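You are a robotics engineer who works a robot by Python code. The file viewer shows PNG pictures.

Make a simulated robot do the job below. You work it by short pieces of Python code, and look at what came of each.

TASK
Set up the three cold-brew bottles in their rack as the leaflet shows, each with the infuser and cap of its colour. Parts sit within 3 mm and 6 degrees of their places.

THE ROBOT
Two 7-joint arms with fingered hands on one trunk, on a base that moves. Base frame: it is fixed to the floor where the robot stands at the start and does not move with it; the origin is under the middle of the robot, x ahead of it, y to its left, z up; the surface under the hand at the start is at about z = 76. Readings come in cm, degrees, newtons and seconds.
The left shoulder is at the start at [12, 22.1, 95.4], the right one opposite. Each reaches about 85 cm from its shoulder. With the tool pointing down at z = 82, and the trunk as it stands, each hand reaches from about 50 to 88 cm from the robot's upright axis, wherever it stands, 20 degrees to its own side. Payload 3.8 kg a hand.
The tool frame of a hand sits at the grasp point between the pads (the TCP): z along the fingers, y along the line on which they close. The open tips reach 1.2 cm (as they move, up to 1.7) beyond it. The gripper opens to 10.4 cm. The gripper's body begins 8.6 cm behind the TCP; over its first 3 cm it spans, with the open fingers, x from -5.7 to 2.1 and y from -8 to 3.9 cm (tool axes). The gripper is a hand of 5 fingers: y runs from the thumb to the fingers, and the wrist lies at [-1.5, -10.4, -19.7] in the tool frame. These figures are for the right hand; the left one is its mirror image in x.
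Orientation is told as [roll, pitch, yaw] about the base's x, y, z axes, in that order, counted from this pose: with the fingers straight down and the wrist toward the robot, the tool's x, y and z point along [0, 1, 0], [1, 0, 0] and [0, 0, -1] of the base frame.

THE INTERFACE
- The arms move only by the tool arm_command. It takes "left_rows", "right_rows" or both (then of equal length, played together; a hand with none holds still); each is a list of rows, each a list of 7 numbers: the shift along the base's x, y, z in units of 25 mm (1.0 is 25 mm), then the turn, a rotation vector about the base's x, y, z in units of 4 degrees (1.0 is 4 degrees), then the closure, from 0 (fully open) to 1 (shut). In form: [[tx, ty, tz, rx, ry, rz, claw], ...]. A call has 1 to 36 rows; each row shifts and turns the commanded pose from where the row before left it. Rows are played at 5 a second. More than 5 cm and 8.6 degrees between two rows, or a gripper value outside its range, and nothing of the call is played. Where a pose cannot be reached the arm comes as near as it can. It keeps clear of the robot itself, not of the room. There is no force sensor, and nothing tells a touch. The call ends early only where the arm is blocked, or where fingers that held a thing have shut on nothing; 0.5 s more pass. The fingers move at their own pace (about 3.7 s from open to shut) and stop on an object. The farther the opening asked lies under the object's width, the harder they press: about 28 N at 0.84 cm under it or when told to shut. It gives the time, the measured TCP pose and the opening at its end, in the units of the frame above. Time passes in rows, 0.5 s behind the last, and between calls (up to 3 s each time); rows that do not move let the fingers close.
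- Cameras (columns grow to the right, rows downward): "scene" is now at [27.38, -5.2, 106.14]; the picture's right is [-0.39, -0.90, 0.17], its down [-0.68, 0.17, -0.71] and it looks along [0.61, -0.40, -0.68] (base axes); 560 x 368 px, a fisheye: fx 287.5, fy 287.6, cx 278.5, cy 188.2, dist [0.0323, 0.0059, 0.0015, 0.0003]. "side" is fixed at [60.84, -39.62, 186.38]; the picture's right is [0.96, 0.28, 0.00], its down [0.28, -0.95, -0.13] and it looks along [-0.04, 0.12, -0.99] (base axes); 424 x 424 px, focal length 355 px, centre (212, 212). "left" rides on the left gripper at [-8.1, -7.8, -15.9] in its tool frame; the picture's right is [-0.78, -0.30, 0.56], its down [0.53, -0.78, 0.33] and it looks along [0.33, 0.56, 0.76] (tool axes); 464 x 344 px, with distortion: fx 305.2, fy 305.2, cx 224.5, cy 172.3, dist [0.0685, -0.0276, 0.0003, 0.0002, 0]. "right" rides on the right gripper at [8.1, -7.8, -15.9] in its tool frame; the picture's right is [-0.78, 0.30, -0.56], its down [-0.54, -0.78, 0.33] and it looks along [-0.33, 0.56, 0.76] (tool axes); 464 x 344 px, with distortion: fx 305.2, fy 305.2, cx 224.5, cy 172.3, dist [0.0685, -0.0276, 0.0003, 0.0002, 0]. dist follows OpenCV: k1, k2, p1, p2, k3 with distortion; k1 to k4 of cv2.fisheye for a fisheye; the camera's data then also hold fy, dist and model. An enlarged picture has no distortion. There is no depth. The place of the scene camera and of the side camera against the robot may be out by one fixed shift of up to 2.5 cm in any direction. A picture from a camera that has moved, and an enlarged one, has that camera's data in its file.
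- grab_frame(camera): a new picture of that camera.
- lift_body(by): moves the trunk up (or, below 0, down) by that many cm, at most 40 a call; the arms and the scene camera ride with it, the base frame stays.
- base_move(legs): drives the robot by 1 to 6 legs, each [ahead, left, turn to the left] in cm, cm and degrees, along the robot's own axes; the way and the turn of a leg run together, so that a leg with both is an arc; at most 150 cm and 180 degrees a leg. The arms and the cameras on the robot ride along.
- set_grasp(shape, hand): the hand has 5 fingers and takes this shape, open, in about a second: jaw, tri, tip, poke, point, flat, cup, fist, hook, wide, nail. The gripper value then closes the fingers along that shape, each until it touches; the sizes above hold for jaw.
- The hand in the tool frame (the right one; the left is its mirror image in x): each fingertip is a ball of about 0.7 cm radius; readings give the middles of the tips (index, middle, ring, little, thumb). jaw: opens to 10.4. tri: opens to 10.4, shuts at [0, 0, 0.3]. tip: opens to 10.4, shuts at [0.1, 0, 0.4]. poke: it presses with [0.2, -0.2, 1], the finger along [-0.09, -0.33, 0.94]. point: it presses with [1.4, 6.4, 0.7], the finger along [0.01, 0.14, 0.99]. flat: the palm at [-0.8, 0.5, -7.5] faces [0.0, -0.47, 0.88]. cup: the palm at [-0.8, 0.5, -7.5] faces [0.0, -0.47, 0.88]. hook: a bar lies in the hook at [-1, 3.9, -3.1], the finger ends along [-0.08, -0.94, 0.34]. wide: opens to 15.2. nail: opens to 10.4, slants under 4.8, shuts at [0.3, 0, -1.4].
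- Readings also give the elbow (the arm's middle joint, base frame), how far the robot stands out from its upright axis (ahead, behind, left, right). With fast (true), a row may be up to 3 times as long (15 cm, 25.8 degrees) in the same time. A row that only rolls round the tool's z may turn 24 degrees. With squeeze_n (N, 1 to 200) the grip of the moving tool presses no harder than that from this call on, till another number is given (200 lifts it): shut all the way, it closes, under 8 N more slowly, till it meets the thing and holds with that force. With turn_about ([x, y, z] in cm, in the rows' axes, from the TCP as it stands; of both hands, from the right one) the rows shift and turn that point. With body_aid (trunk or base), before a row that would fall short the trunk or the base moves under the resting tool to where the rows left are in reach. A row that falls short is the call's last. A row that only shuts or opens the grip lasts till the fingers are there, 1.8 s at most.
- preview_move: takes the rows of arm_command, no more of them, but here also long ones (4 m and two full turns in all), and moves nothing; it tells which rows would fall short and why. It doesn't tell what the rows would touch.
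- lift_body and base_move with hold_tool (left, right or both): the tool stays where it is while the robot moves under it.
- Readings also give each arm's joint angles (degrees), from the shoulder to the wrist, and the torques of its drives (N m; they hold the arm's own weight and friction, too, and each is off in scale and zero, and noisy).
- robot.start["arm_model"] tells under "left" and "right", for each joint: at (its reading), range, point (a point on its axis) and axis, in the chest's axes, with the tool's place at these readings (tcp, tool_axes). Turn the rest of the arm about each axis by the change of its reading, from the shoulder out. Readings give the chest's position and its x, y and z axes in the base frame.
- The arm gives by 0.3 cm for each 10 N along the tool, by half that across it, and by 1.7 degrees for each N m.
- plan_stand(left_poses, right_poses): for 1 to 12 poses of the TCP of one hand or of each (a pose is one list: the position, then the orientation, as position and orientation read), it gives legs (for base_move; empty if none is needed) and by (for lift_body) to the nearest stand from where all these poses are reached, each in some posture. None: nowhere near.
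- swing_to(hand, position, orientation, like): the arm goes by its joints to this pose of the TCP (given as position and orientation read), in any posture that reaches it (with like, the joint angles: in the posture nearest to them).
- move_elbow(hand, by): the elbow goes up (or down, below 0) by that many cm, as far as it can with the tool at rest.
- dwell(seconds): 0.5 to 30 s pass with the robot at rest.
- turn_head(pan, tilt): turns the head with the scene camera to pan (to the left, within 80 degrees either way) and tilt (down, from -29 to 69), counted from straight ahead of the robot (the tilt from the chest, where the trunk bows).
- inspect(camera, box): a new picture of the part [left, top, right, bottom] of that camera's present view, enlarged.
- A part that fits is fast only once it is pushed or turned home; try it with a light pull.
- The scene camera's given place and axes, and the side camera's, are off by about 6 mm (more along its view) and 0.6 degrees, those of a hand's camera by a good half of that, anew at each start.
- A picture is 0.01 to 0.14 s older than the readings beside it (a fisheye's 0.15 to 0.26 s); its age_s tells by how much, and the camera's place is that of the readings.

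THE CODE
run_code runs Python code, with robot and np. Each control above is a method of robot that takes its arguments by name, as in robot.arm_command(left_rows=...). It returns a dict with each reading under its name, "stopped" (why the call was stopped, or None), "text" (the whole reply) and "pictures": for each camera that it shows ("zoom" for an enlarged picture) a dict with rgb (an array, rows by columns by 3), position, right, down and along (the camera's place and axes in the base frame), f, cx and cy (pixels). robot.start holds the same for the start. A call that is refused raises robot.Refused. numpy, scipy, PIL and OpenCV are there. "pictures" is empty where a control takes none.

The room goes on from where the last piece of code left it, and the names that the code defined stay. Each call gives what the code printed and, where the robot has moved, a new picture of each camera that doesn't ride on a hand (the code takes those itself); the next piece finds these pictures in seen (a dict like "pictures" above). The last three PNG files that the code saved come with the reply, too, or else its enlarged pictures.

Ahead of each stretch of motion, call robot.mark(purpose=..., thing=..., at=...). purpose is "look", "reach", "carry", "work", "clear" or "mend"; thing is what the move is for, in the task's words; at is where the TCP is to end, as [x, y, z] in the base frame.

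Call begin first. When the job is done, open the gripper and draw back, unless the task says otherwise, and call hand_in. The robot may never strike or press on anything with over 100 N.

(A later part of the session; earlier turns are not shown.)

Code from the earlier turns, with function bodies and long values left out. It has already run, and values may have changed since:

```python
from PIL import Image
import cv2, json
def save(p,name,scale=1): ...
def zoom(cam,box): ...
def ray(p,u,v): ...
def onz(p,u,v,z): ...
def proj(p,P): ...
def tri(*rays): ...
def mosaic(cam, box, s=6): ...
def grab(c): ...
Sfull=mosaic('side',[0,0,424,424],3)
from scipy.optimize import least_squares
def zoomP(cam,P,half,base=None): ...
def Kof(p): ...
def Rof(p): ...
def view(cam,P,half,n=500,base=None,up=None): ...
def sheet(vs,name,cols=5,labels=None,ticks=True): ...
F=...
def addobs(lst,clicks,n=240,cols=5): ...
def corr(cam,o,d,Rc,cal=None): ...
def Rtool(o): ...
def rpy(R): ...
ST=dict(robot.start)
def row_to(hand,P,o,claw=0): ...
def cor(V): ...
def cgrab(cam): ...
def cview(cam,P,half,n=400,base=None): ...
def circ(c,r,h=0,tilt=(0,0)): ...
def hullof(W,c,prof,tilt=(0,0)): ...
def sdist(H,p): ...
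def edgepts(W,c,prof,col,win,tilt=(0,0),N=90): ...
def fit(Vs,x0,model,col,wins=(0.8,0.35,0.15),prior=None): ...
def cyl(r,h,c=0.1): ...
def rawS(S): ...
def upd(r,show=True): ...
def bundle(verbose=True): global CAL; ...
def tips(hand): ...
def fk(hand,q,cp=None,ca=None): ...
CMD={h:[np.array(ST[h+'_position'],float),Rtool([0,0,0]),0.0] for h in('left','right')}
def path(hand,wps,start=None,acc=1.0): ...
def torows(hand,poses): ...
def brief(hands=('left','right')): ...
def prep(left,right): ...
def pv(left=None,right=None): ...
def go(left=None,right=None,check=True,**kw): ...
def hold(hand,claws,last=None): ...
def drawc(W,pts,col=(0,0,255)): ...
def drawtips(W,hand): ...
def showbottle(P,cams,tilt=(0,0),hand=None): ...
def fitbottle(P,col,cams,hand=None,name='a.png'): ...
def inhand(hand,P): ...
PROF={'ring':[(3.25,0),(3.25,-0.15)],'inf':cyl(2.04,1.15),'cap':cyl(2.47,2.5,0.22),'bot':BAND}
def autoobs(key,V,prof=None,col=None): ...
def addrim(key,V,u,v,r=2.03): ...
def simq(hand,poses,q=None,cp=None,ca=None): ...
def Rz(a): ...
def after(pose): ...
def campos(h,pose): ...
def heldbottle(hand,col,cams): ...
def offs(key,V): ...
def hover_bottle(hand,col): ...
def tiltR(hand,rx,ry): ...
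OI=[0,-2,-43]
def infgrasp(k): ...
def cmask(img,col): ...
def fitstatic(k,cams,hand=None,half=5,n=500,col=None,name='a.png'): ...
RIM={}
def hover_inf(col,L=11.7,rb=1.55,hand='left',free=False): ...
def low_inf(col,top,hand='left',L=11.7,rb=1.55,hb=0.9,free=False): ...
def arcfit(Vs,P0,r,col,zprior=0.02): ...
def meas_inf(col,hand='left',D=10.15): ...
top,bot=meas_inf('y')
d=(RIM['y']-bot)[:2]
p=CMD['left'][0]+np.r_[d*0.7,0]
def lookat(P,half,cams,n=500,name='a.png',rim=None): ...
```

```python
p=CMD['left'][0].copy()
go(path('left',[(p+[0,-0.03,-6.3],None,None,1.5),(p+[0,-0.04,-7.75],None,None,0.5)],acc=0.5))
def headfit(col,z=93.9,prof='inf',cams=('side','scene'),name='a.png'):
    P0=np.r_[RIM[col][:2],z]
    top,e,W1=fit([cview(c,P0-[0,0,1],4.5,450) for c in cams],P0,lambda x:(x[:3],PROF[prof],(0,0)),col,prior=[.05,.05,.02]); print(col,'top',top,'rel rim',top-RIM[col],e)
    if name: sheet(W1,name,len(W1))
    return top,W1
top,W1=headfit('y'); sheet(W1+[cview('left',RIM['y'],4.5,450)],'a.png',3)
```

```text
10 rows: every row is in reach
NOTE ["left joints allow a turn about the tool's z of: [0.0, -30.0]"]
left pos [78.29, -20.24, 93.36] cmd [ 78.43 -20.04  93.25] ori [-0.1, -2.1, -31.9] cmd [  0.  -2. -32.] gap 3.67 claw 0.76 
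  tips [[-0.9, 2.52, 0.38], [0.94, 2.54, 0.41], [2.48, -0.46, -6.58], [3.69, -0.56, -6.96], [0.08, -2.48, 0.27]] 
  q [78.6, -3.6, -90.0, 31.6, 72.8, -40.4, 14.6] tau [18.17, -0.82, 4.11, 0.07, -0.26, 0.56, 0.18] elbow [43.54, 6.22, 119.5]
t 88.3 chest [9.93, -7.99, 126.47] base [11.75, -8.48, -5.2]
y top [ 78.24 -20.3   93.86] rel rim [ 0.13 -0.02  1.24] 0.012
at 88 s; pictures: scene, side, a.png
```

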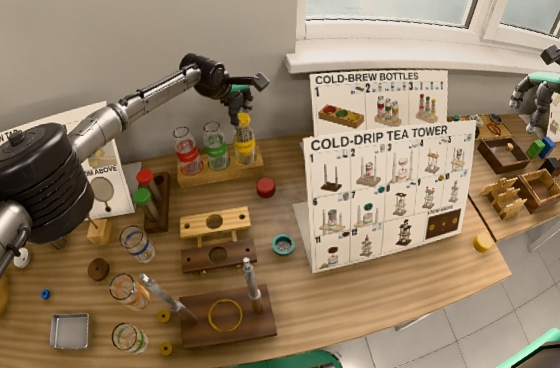

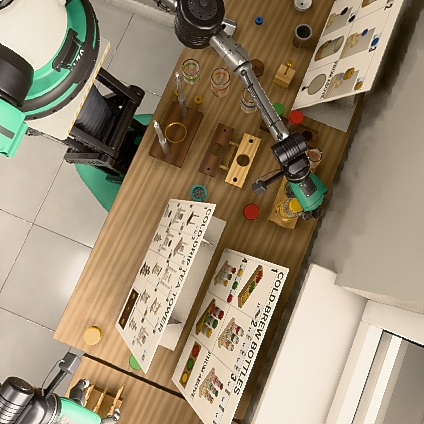

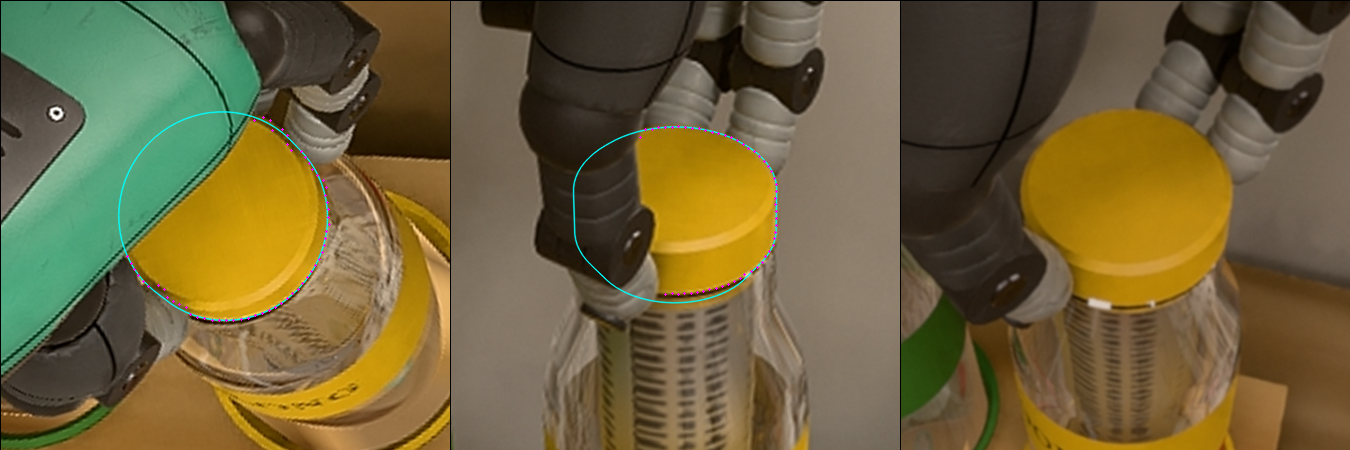

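```python
def to_inf(k,o,name):
    g=F[k]+[0.05,0.2,-0.15]
    robot.mark(purpose='reach',thing=name,at=[float(v) for v in g])
    p=CMD['left'][0].copy()
    pl=hold('left',[0.66,0.58,0.5,0.46])
    pl+=path('left',[([p[0],p[1],99],None,None,2,2.5),([g[0],g[1],98.5],o,None,3.5,3),(g+[0,0,3],None,None,2)],pl[-1],acc=0.8)
    go(pl)
    return fitstatic(k,('side','scene','left'),'left',7,500)
x,Ws=to_inf('infr',OI,'red infuser')
top,W1=headfit('y',name='b.png')
```

```text
20 rows: every row is in reach
NOTE ["left joints allow a turn about the tool's z of: [60.0, 0.0]"]
left pos [72.51, 5.9, 91.17] cmd [72.54  6.08 91.24] ori [0.2, -1.8, -43.2] cmd [  0.  -2. -43.] gap 5.54 claw 0.46 
  tips [[-0.9, 3.45, 0.41], [0.9, 3.5, 0.43], [2.43, -0.67, -5.49], [3.55, -0.81, -6.16], [-0.01, -3.58, 0.35]] 
  q [74.8, 48.1, -90.7, 78.7, 86.9, -35.8, -9.3] tau [15.85, 1.64, 8.45, 0.58, -0.01, 0.73, 0.2] elbow [38.57, 31.18, 119.91]
t 93.8 chest [9.97, -7.88, 126.45] base [11.75, -8.48, -5.2]
infr [72.45  5.82 88.5 ] was [72.49  5.88 88.39] 0.022
y top [ 78.2  -20.29  93.84] rel rim [ 0.09 -0.01  1.22] 0.023
at 94 s; pictures: scene, side, a.png, b.png
```

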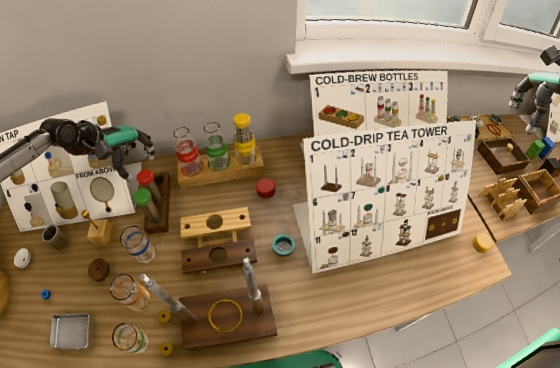

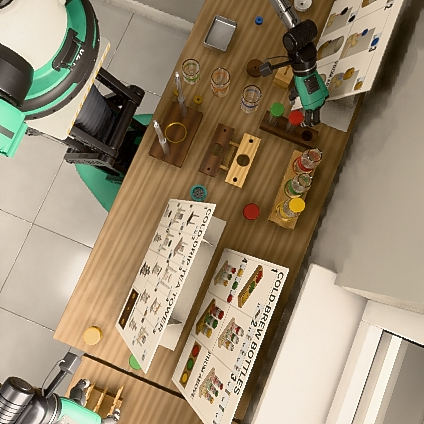

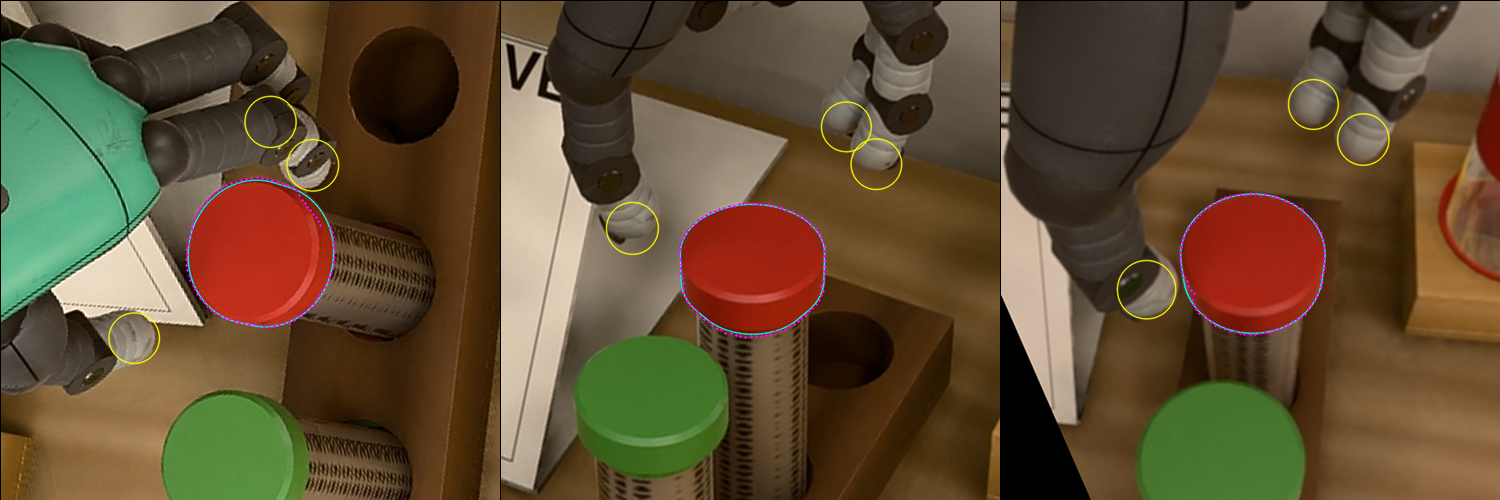

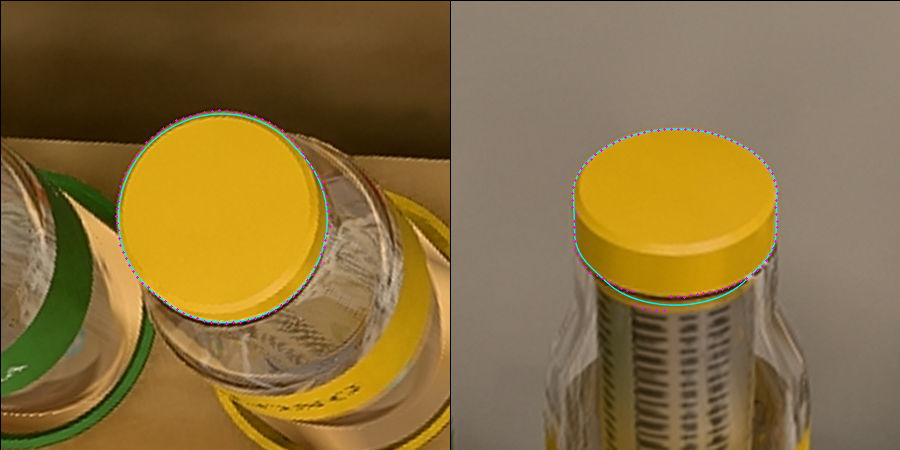

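```python
def grip_inf(col,o,name,adj=(0,0)):
    p=CMD['left'][0]+[adj[0],adj[1],-3.0]
    pl=path('left',[(p,None,0.48,1.0)],acc=0.6); pl+=hold('left',[0.54,0.6,0.66,0.76],pl[-1])
    go(pl,squeeze_n=12); assert 3.3<ST['left_finger_gap']<4.1
    tg=RIM[col]+[0.22,0.22,0]; tg[2]=104.9
    robot.mark(purpose='carry',thing=name,at=[float(tg[0]),float(tg[1]),93.4])
    go(path('left',[(p+[0,0,3.5],None,None,1.0),([p[0],p[1],107.5],None,None,2.5,2),([tg[0],tg[1],107.3],o,None,2.5,1.5),(tg,None,None,1.0)],acc=0.6))
    return meas_inf(col)
top,bot=grip_inf('r',[0,-2,-28],'red infuser',(-0.08,0))
```

```text
9 rows: every row is in reach
NOTE ["left joints allow a turn about the tool's z of: [50.0, 0.0]"]
left pos [72.31, 6.17, 88.3] cmd [72.46  6.08 88.24] ori [0.2, -1.8, -43.0] cmd [  0.  -2. -43.] gap 3.72 claw 0.76 
  tips [[-0.88, 2.56, 0.41], [0.91, 2.47, 0.33], [2.5, -0.75, -6.1], [3.56, -0.81, -6.65], [-0.02, -2.34, 0.15]] 
  q [71.6, 46.6, -90.6, 75.7, 87.1, -33.0, -11.5] tau [15.88, 1.5, 8.04, 0.49, 0.06, 0.6, 0.17] elbow [38.58, 30.76, 118.59]
t 97.0 chest [9.96, -7.87, 126.45] base [11.75, -8.48, -5.2]
20 rows: every row is in reach
NOTE ["left joints allow a turn about the tool's z of: [40.0, -80.0]"]
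left pos [79.49, -5.02, 104.98] cmd [ 79.76  -4.98 104.9 ] ori [0.1, -1.9, -28.1] cmd [  0.  -2. -28.] gap 3.68 claw 0.76 
  tips [[-0.88, 2.56, 0.41], [0.91, 2.47, 0.33], [2.55, -0.42, -6.65], [3.69, -0.51, -7.01], [0.0, -2.37, 0.31]] 
  q [90.5, 26.8, -90.2, 64.0, 77.0, -51.0, 19.0] tau [18.65, -0.1, 7.93, -0.32, -0.24, 0.71, 0.2] elbow [44.45, 21.49, 125.2]
t 101.4 chest [10.06, -7.91, 126.46] base [11.75, -8.48, -5.2]
top [ 79.56  -5.34 105.44] 0.024 foot [79.63 -5.48 95.17] 0.02 
rim-top [ -0.03   0.14 -12.84] rim-foot [-0.09  0.28 -2.57] tilt [-0.35  0.8 ]
at 101 s; pictures: scene, side, a.png
```

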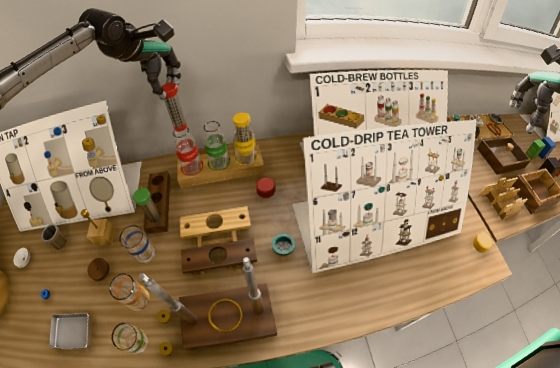

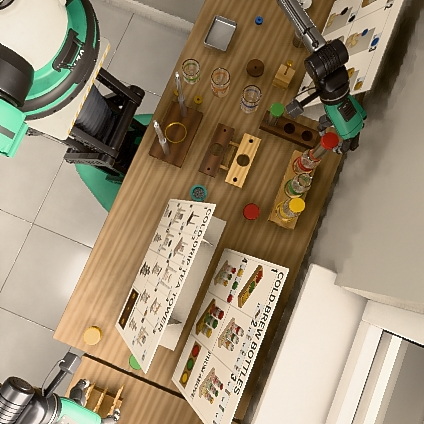

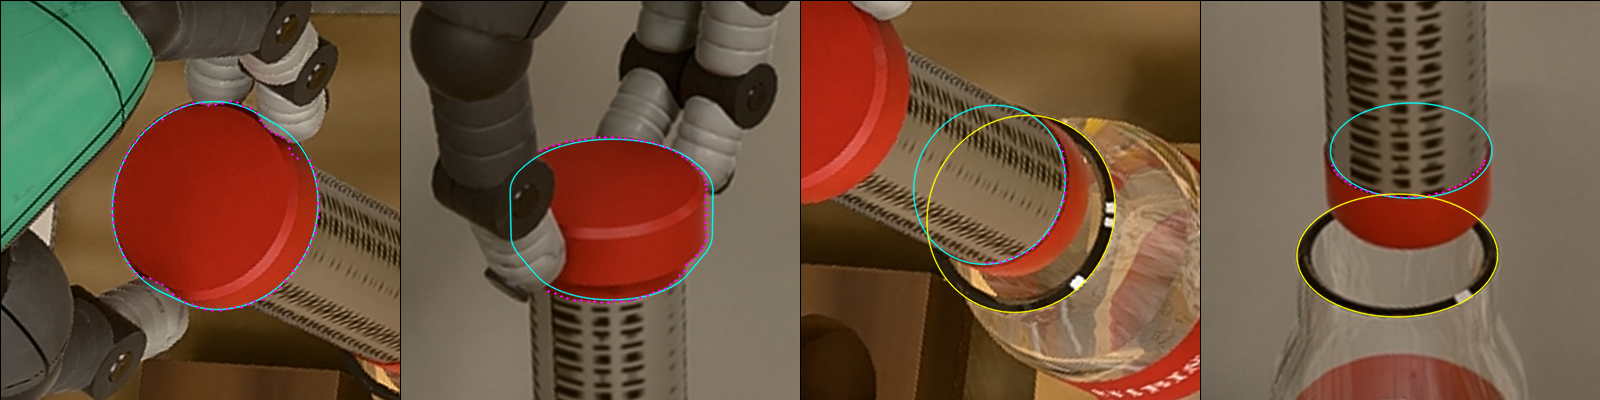

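```python
def insert_inf(col,top,dfoot,dtop):
    p0=CMD['left'][0].copy(); p=p0+np.r_[dfoot,0]; tau0=np.array(ST['left_joint torques'])
    go(path('left',[(p+[0,0,-0.4],None,None,0.4),(p+[0,0,-3.4],None,None,0.6)],acc=0.5))
    t2,W=headfit(col,top[2]-3.4,name=None); dt=np.array(ST['left_joint torques'])-tau0
    if abs(t2[2]-(top[2]-3.4))>0.35 or np.linalg.norm((t2-RIM[col])[:2])>0.4 or dt[0]<-2.5:
        lookat(RIM[col]+[0,0,3],8,('side','scene','left'),rim=col); raise Exception('check')
    q=p0+np.r_[dtop,93.8-top[2]]
    go(path('left',[(q+[0,0,1.4],None,None,1.5),(q,None,None,0.5)],acc=0.5))
    t3,W1=headfit(col); sheet(W1+[cview('left',RIM[col],4.5,450)],'a.png',3)
insert_inf('r',top,[-0.06,0.23],[-0.08,0.13])
```

```text
8 rows: every row is in reach
NOTE ["left joints allow a turn about the tool's z of: [40.0, -80.0]"]
left pos [79.63, -4.85, 101.37] cmd [ 79.7   -4.75 101.5 ] ori [0.1, -1.8, -28.1] cmd [  0.  -2. -28.] gap 3.68 claw 0.76 
  tips [[-0.88, 2.56, 0.41], [0.91, 2.47, 0.33], [2.55, -0.42, -6.65], [3.69, -0.51, -7.01], [0.0, -2.37, 0.31]] 
  q [87.8, 26.3, -92.1, 62.7, 76.2, -47.2, 19.1] tau [18.67, -0.52, 8.1, -0.77, -0.15, 0.81, 0.13] elbow [44.38, 21.41, 123.85]
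t 103.3 chest [9.98, -7.95, 126.56] base [11.75, -8.48, -5.2]
r top [ 79.69  -5.06 101.77] rel rim [0.15 0.14 9.17] 0.022
10 rows: every row is in reach
NOTE ["left joints allow a turn about the tool's z of: [30.0, -70.0]"]
left pos [79.6, -5.02, 93.42] cmd [79.68 -4.85 93.26] ori [0.1, -1.9, -28.1] cmd [  0.  -2. -28.] gap 3.68 claw 0.76 
  tips [[-0.88, 2.56, 0.41], [0.91, 2.47, 0.33], [2.55, -0.42, -6.65], [3.69, -0.51, -7.01], [0.0, -2.37, 0.31]] 
  q [80.9, 23.3, -94.6, 57.1, 73.7, -39.1, 19.0] tau [16.53, 0.46, 6.56, -0.53, -0.21, 0.5, 0.1] elbow [44.19, 19.52, 120.52]
t 105.5 chest [9.95, -7.94, 126.57] base [11.76, -8.48, -5.2]
r top [79.58 -5.2  93.81] rel rim [ 0.05 -0.01  1.21] 0.032
at 106 s; pictures: scene, side, a.png
```

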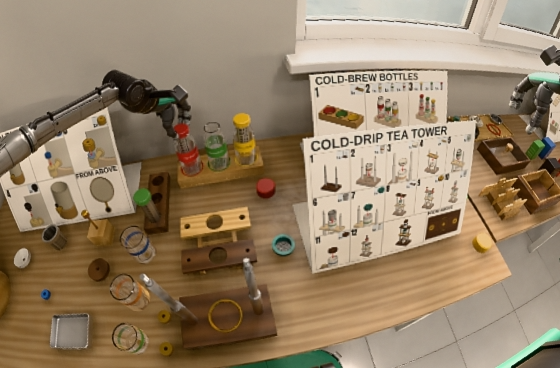

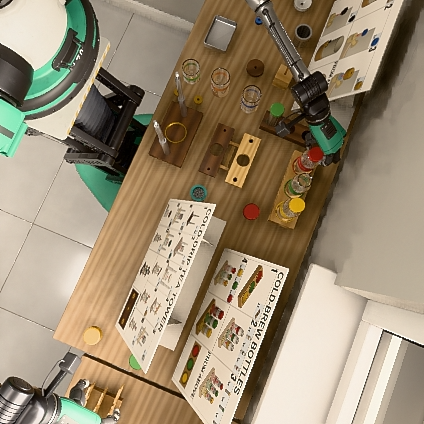

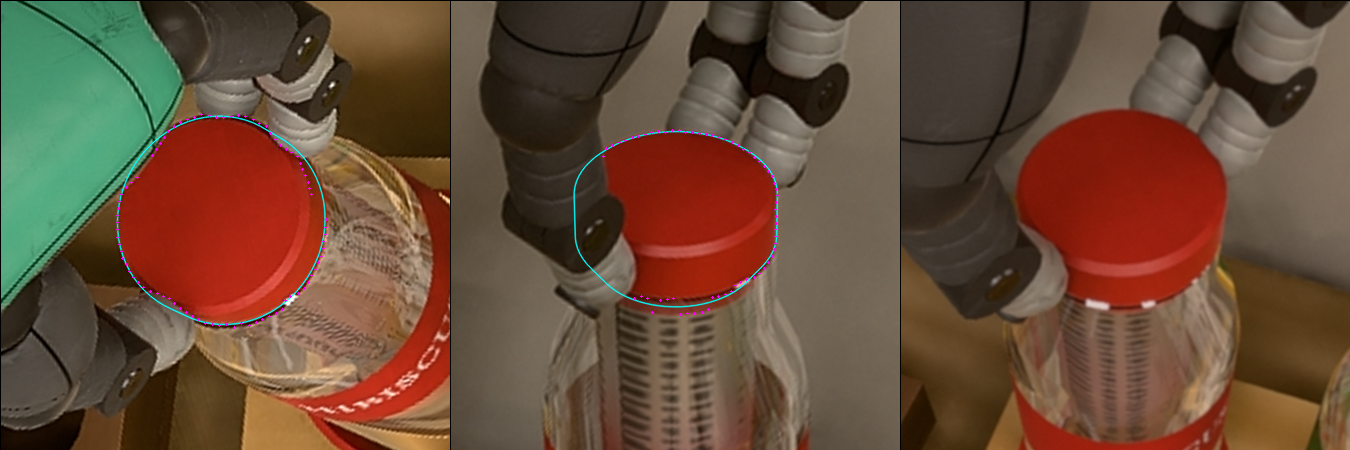

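```python
x,Ws=to_inf('infg',[0,-2,-24],'green infuser')
Image.open('a.png').save('b.png')
assert np.linalg.norm(x-F['infg'])<0.3
top,bot=grip_inf('g',[0,-2,-22],'green infuser',(-0.12,-0.05))
```

```text
18 rows: every row is in reach
NOTE ["left joints allow a turn about the tool's z of: [10.0, -160.0]"]
left pos [66.42, 7.0, 91.18] cmd [66.61  6.84 91.21] ori [0.2, -1.5, -24.0] cmd [  0.  -2. -24.] gap 5.57 claw 0.46 
  tips [[-0.97, 3.46, 0.39], [0.83, 3.55, 0.45], [2.48, -0.7, -5.55], [3.65, -0.75, -6.16], [0.01, -3.55, 0.27]] 
  q [79.2, 58.1, -99.9, 101.9, 50.7, -39.2, 44.4] tau [12.88, 1.69, 8.38, 0.44, -0.39, 0.54, 0.16] elbow [35.04, 35.47, 121.76]
t 110.6 chest [9.98, -7.95, 126.59] base [11.75, -8.48, -5.2]
infg [66.55  6.6  88.48] was [66.56  6.64 88.36] 0.036
9 rows: every row is in reach
NOTE ["left joints allow a turn about the tool's z of: [10.0, -170.0]"]
left pos [66.41, 6.78, 88.25] cmd [66.49  6.79 88.21] ori [0.2, -1.6, -24.0] cmd [  0.  -2. -24.] gap 3.63 claw 0.76 
  tips [[-0.85, 2.65, 0.44], [0.92, 2.5, 0.32], [2.57, -0.58, -6.33], [3.67, -0.66, -6.78], [-0.02, -2.42, 0.21]] 
  q [75.5, 56.1, -100.0, 98.7, 47.0, -36.5, 46.5] tau [13.28, 1.85, 8.4, 0.5, -0.29, 0.41, 0.13] elbow [35.73, 34.66, 120.55]
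t 113.8 chest [9.97, -7.94, 126.59] base [11.75, -8.48, -5.2]
24 rows: every row is in reach
NOTE ["left joints allow a turn about the tool's z of: [50.0, -60.0]"]
left pos [78.94, -12.75, 104.89] cmd [ 78.95 -12.61 104.9 ] ori [0.1, -2.1, -22.1] cmd [ -0.  -2. -22.] gap 3.54 claw 0.76 
  tips [[-0.85, 2.65, 0.44], [0.92, 2.5, 0.32], [2.56, -0.39, -6.66], [3.66, -0.46, -7.19], [0.0, -2.58, 0.23]] 
  q [90.8, 15.0, -91.2, 58.4, 69.0, -54.0, 33.8] tau [19.23, 0.41, 7.32, -0.7, -0.44, 0.66, 0.18] elbow [45.27, 15.9, 125.3]
t 118.9 chest [9.99, -7.96, 126.52] base [11.75, -8.48, -5.2]
top [ 78.81 -13.05 105.45] 0.024 foot [ 78.99 -13.01  95.14] 0.005 
rim-top [ -0.08   0.22 -12.85] rim-foot [-0.26  0.18 -2.54] tilt [-1.02 -0.22]
at 119 s; pictures: scene, side, b.png, a.png
```

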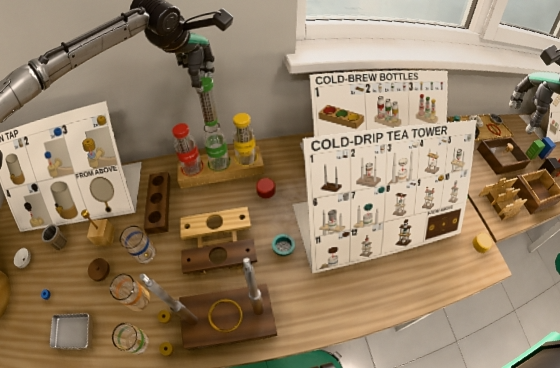

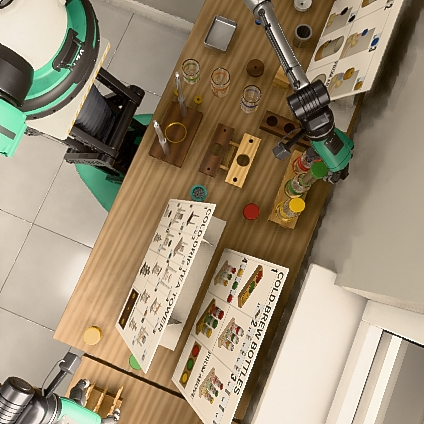

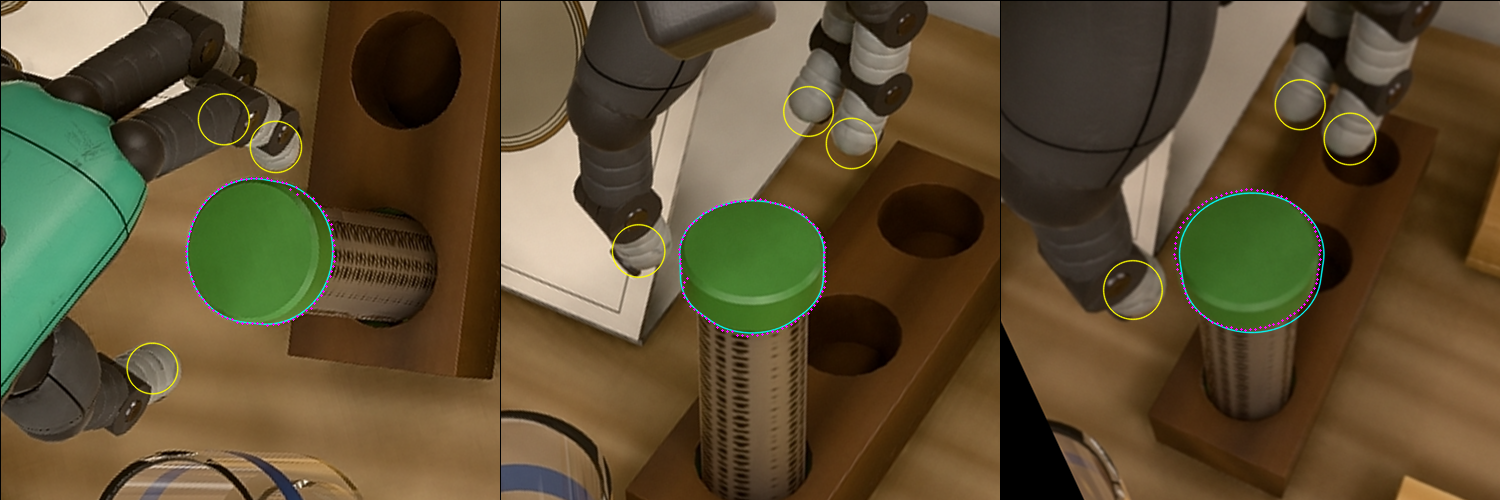

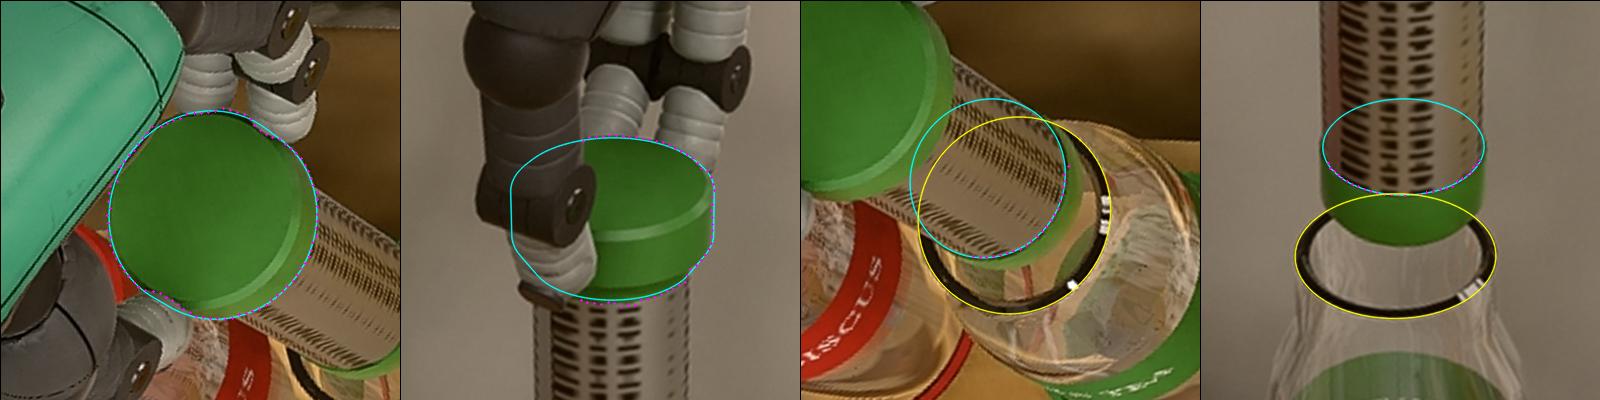

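```python
insert_inf('g',top,[-0.26,0.18],[-0.12,0.21])
```

```text
8 rows: every row is in reach
NOTE ["left joints allow a turn about the tool's z of: [40.0, -60.0]"]
left pos [78.46, -12.4, 101.47] cmd [ 78.69 -12.43 101.5 ] ori [0.1, -2.1, -22.1] cmd [ -0.  -2. -22.] gap 3.55 claw 0.76 
  tips [[-0.85, 2.65, 0.44], [0.92, 2.5, 0.32], [2.56, -0.39, -6.66], [3.66, -0.46, -7.19], [0.0, -2.58, 0.23]] 
  q [88.7, 15.5, -93.9, 59.0, 67.6, -50.3, 36.0] tau [18.63, -0.68, 7.39, -0.72, -0.41, 0.65, 0.15] elbow [45.42, 15.87, 124.17]
t 120.9 chest [9.98, -7.99, 126.36] base [11.75, -8.48, -5.2]
g top [ 78.55 -12.74 101.78] rel rim [-0.17  0.09  9.18] 0.026
10 rows: every row is in reach
NOTE ["left joints allow a turn about the tool's z of: [30.0, -50.0]"]
left pos [78.75, -12.62, 93.48] cmd [ 78.83 -12.4   93.25] ori [-0.1, -2.1, -22.1] cmd [ -0.  -2. -22.] gap 3.55 claw 0.76 
  tips [[-0.85, 2.65, 0.44], [0.89, 2.38, 0.32], [2.56, -0.39, -6.66], [3.66, -0.46, -7.19], [-0.1, -2.46, 0.32]] 
  q [81.9, 11.6, -97.0, 51.4, 65.1, -42.2, 36.2] tau [16.7, -0.83, 5.31, -0.79, -0.27, 0.21, 0.15] elbow [44.92, 14.01, 120.89]
t 123.4 chest [9.83, -7.96, 126.23] base [11.75, -8.48, -5.2]
g top [ 78.77 -12.86  93.85] rel rim [ 0.04 -0.03  1.24] 0.026
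at 123 s; pictures: scene, side, a.png
```

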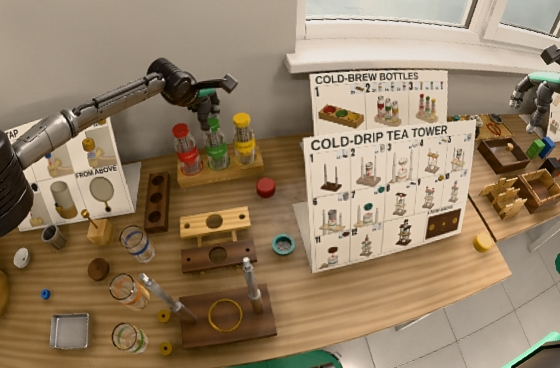

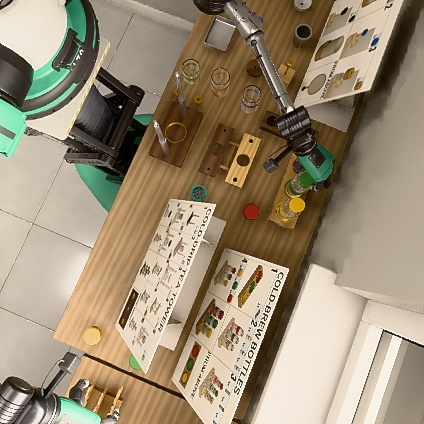

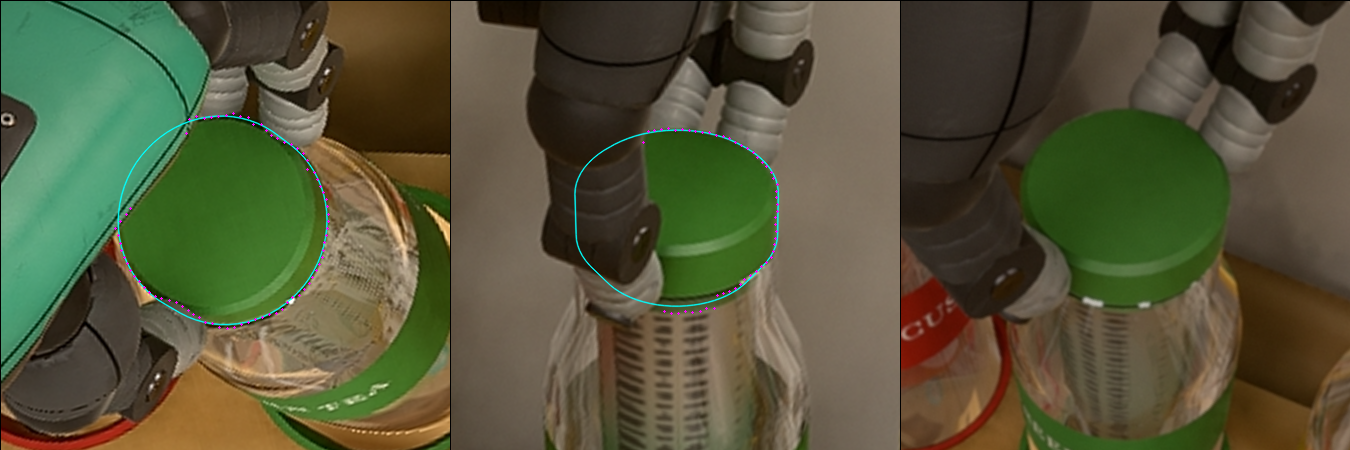

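```python
Rb=cgrab('right'); W=cor(Rb); save(Rb,'b.png',2)
x,Ws=fitstatic('capg',('side','right'),None,5,400,name=None)
F['leafTR']=np.array([53.3,-69.1,102.6]);F['leafBR']=np.array([38.2,-67.5,76.5])
lst=[(k,cview(c,F[k],3,400)) for k in('leafTR','leafBR') for c in('side','scene','right')]; lst=[(k,v) for k,v in lst if v is not None]
sheet([v for k,v in lst]+Ws,'a.png',4,[k+v['cam'] for k,v in lst]+['','',''])
OG=[0,-2,-31]
g=F['capg']+[0,0,-0.75]-Rtool([0,0,-31])[:,1]*0.15
pr=path('right',[([g[0]-0.5,g[1]-1.5,95],[0,-2,-33],0.32,3,4),(g+[0,0,7],OG,0.34,2.5,2),(g+[0,0,3.5],None,0.35,2),(g,None,None,1.5)])
pv(None,pr); print(simq('right',pr)[::3].round())
```

```text
capg [ 47.97 -75.06  78.71] was [ 47.99 -74.97  78.67] 0.027
16 rows: every row is in reach
[[  63.  104.  -64.   91.  -94.   52. -163.    6.  -59.  129.]
 [  60.  101.  -71.   90.  -97.   41. -158.    7.  -59.  129.]
 [  55.   95.  -78.   84. -104.   29. -151.    9.  -60.  126.]
 [  51.   88.  -82.   78. -109.   21. -145.   12.  -60.  124.]
 [  47.   81.  -85.   70. -113.   14. -141.   14.  -59.  121.]
 [  45.   76.  -87.   64. -112.   11. -141.   16.  -59.  119.]]
at 123 s; pictures: scene, side, b.png, a.png
```

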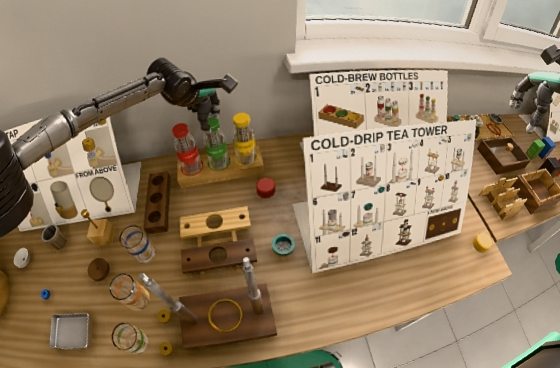

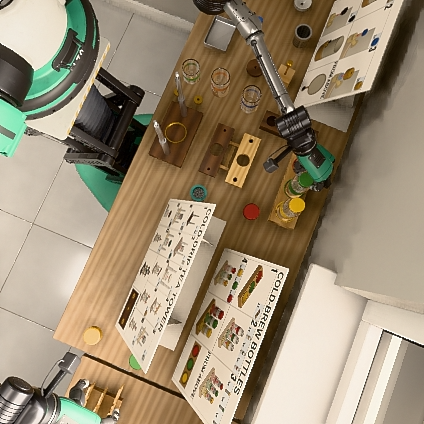

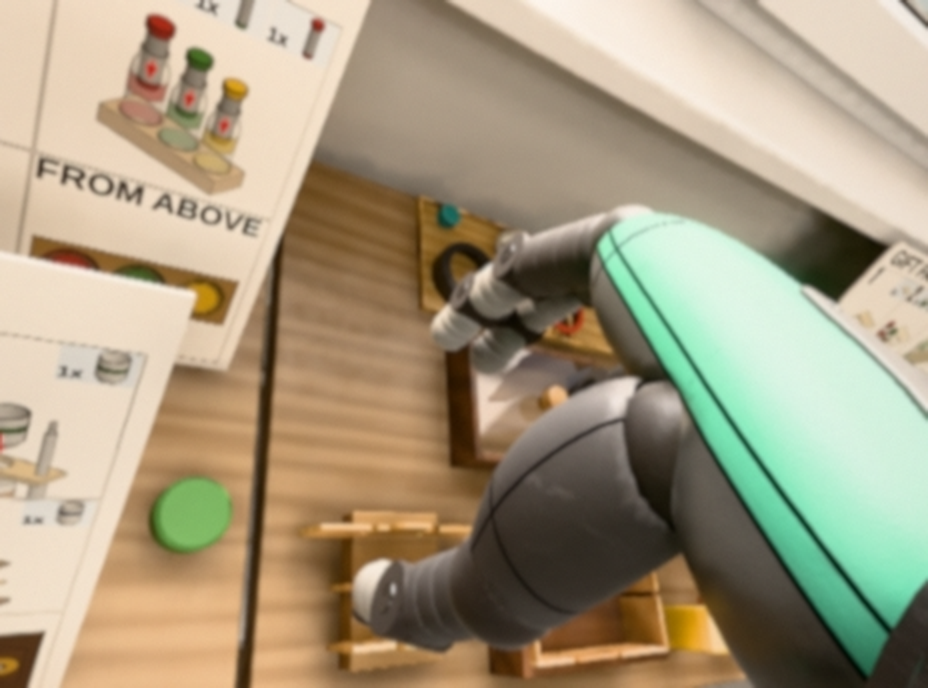

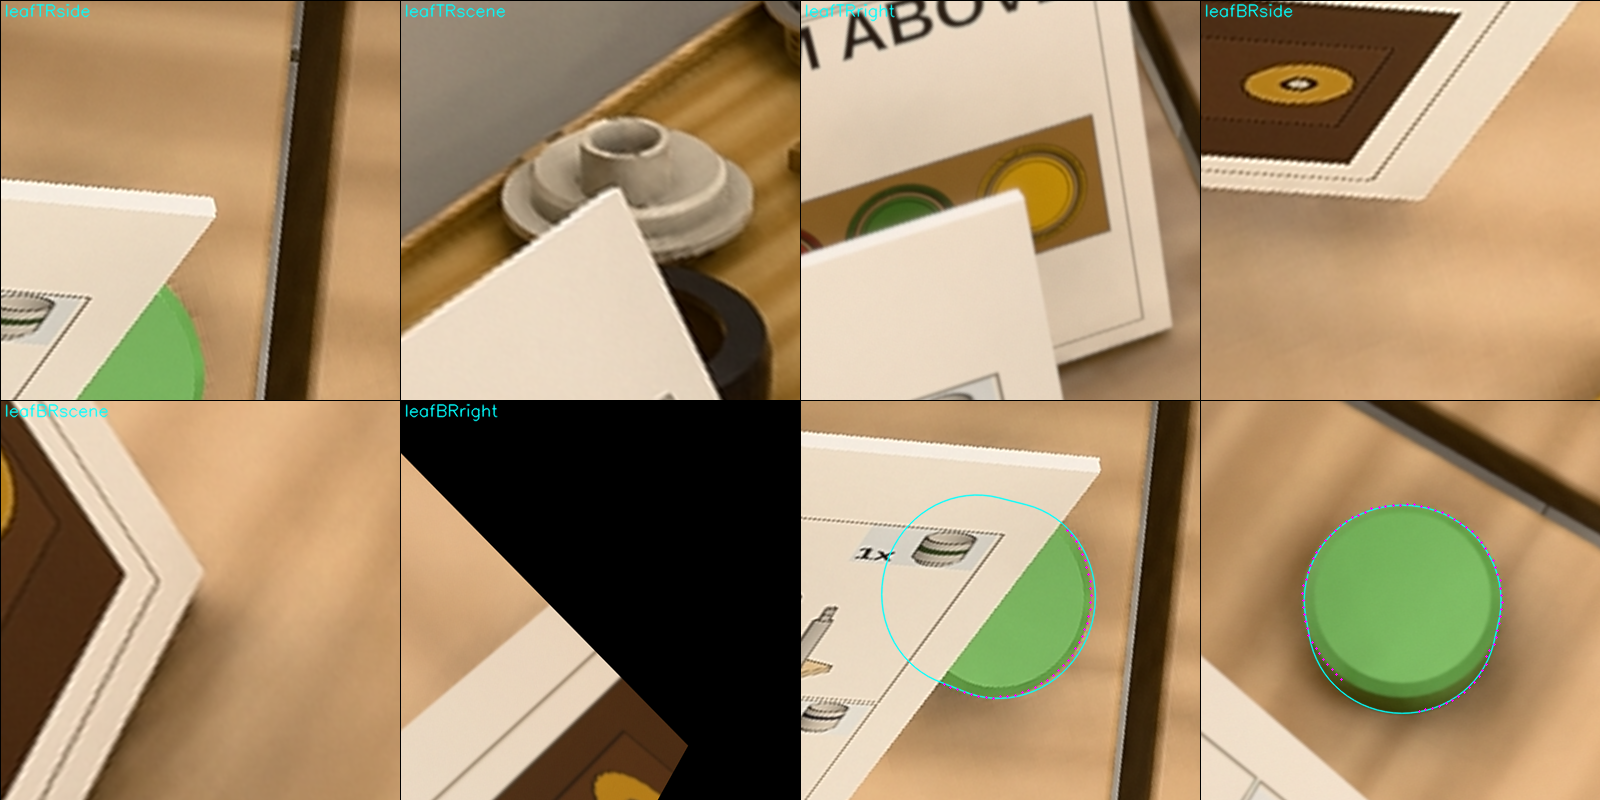

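```python
Sf=rawS(Sfull)
Pd,e=tri(ray(Sf,370,1153),ray(W,305/2,530/2)); print(Pd,e)
DV=[cview(c,[43,-86,81],9,600) for c in('side','scene','right')]
Ws=[cor(V) for V in DV]
for w in Ws: drawc(w,circ(Pd,0.2))
sheet(Ws,'a.png',3)
T=np.array(ST['right_position']);R=Rtool(ST['right_orientation'])
HV=[cor(v) for v in [cview(c,T+R@[0,-2,-8],14,600) for c in('side','scene')] if v is not None]
T=np.array(ST['left_position']);R=Rtool(ST['left_orientation'])
HV+=[cor(cview('side',T+R@[0,-2,-8],14,600))]
for w,h in zip(HV,['right']*(len(HV)-1)+['left']):
    T=np.array(ST[h+'_position']);R=Rtool(ST[h+'_orientation']); s=1 if h=='right' else -1
    w['ov']=w['rgb'].copy()
    for q,rad in [([8.6,-8.7,-17.1],2.6),([-4.7,2.3,-5.5],1.0),([-2.9,3.0,-4.8],1.0)]:
        q=T+R@(np.array(q)*[s,1,1]); u=proj(w,q)[0]; cv2.circle(w['ov'],tuple((u*16).astype(int)),int(16*rad*w['f']/np.linalg.norm(q-w['position'])),(255,255,0),1,cv2.LINE_AA,4)
sheet(HV,'b.png',3)
```

```text
[ 46.05 -82.55  78.56] [0.27, 0.27]
at 123 s; pictures: a.png, b.png
```

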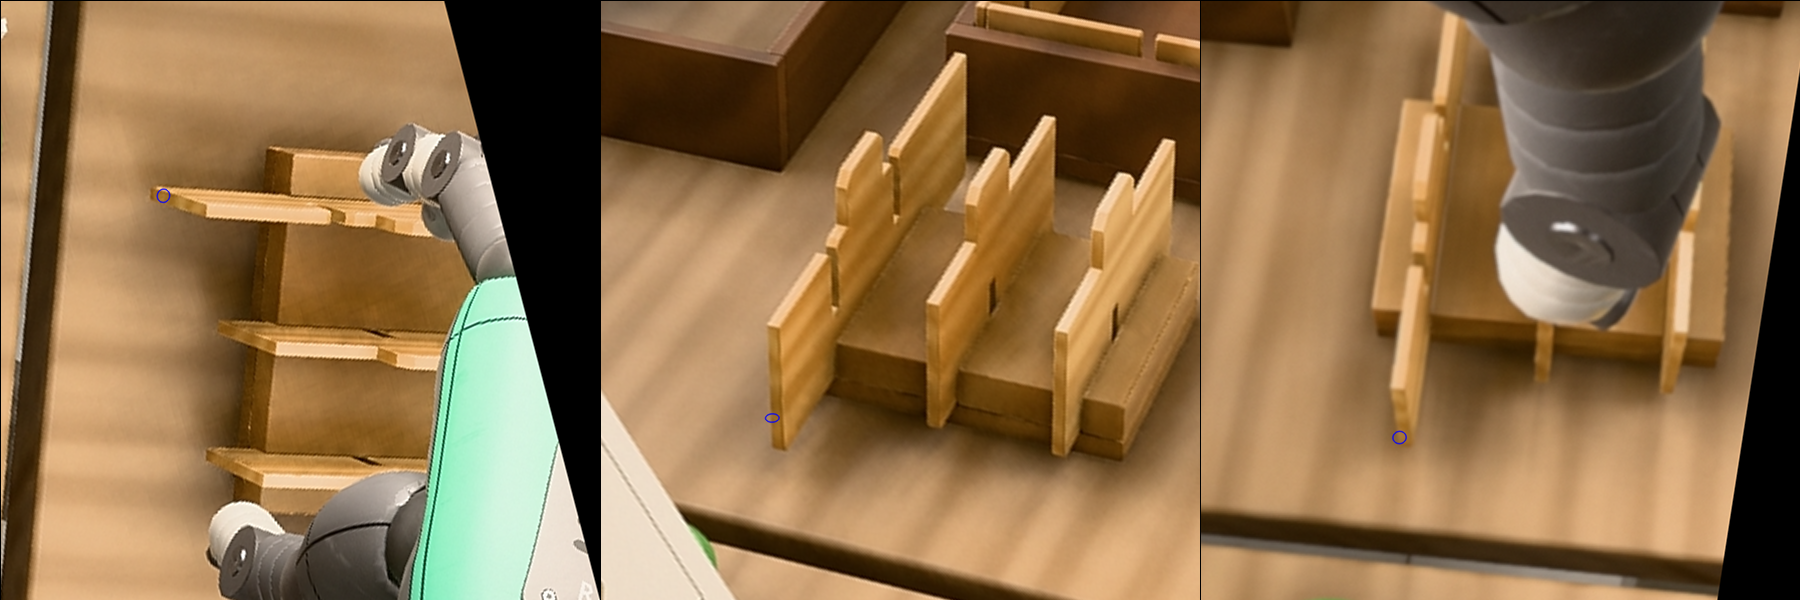

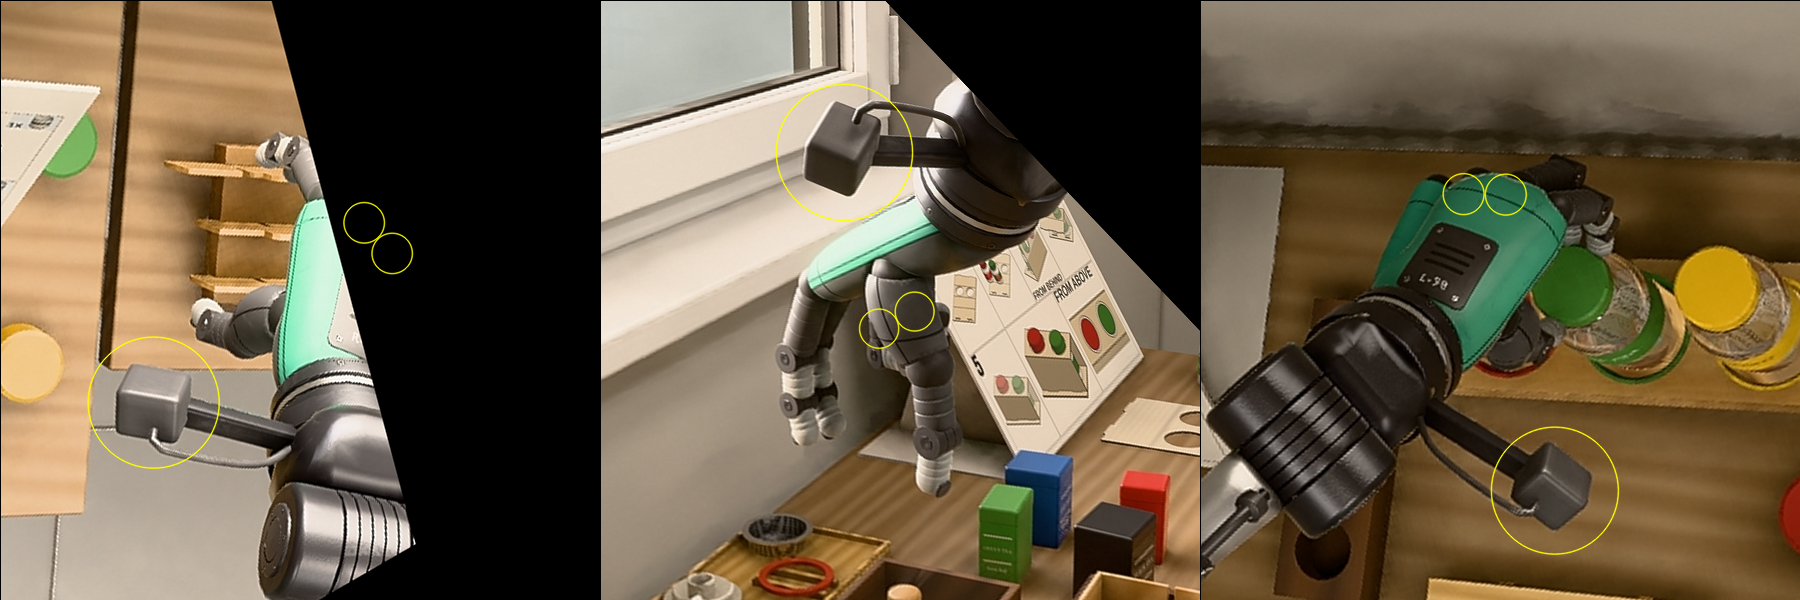

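```python
print(tri(ray(Ws[0],206,211),ray(Ws[1],174,324),ray(Ws[2],199,388)))
F['capg']=np.array([47.98,-75.0,78.7])
g=F['capg']+[0,0,-0.8]-Rtool([0,0,-31])[:,1]*0.15
robot.mark(purpose='reach',thing='green cap',at=[float(v) for v in g])
p=CMD['left'][0].copy()
pl=hold('left',[0.66,0.58,0.5,0.46]); pl+=path('left',[([p[0],p[1],101],None,0.42,2,3),([60,11,106],[0,0,-15],0.25,3.5)],pl[-1],acc=0.8)
OG=[0,-1.5,-31]
pr=path('right',[([g[0]-0.7,g[1]-1.2,95],[0,-1.5,-32],0.31,2.5,4),(g+[0,0,7],OG,0.32,2,2),(g+[0,0,3.3],None,0.33,1.5)],acc=0.7)
go(pl,pr)
x,Ws=fitstatic('capg',('side','scene','right'),'right',7,500)
```

```text
(array([ 45.91, -82.64,  81.97]), [0.09, 0.03, 0.06])
20 rows: every row is in reach
NOTE ["left joints allow a turn about the tool's z of: [200.0, -130.0]", "right joints allow a turn about the tool's z of: [0.0, 0.0]"]
left pos [59.77, 10.83, 106.0] cmd [ 60.  11. 106.] ori [-0.3, -0.1, -14.8] cmd [  0.   0. -15.] gap 7.73 claw 0.25 
  tips [[-0.89, 4.55, 0.39], [0.78, 4.51, 0.38], [2.5, -0.76, -5.65], [3.77, -0.93, -6.2], [0.07, -4.67, 0.33]] 
  q [95.2, 75.6, -94.2, 124.9, 63.7, -61.0, 47.2] tau [10.4, -0.94, 8.18, -0.99, -0.38, 0.34, 0.12] elbow [28.81, 40.15, 126.5]
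right pos [48.04, -75.07, 81.3] cmd [ 47.85 -74.92  81.2 ] ori [-0.1, -1.7, -31.0] cmd [  0.   -1.5 -31. ] gap 6.97 claw 0.33 
  tips [[0.94, 4.31, 0.44], [-0.9, 4.2, 0.41], [-2.53, -0.71, -5.45], [-3.62, -0.77, -6.23], [0.02, -4.33, 0.32]] 
  q [44.7, 80.6, -82.0, 69.4, -110.7, 14.5, -143.7] tau [8.0, 11.37, 6.5, -1.38, -0.14, -0.61, 0.06] elbow [14.34, -59.16, 120.89]
t 127.9 chest [9.9, -7.95, 126.41] base [11.75, -8.48, -5.2]
capg [ 48.01 -74.94  78.67] was [ 47.98 -75.    78.7 ] 0.017
at 128 s; pictures: scene, side, a.png
```

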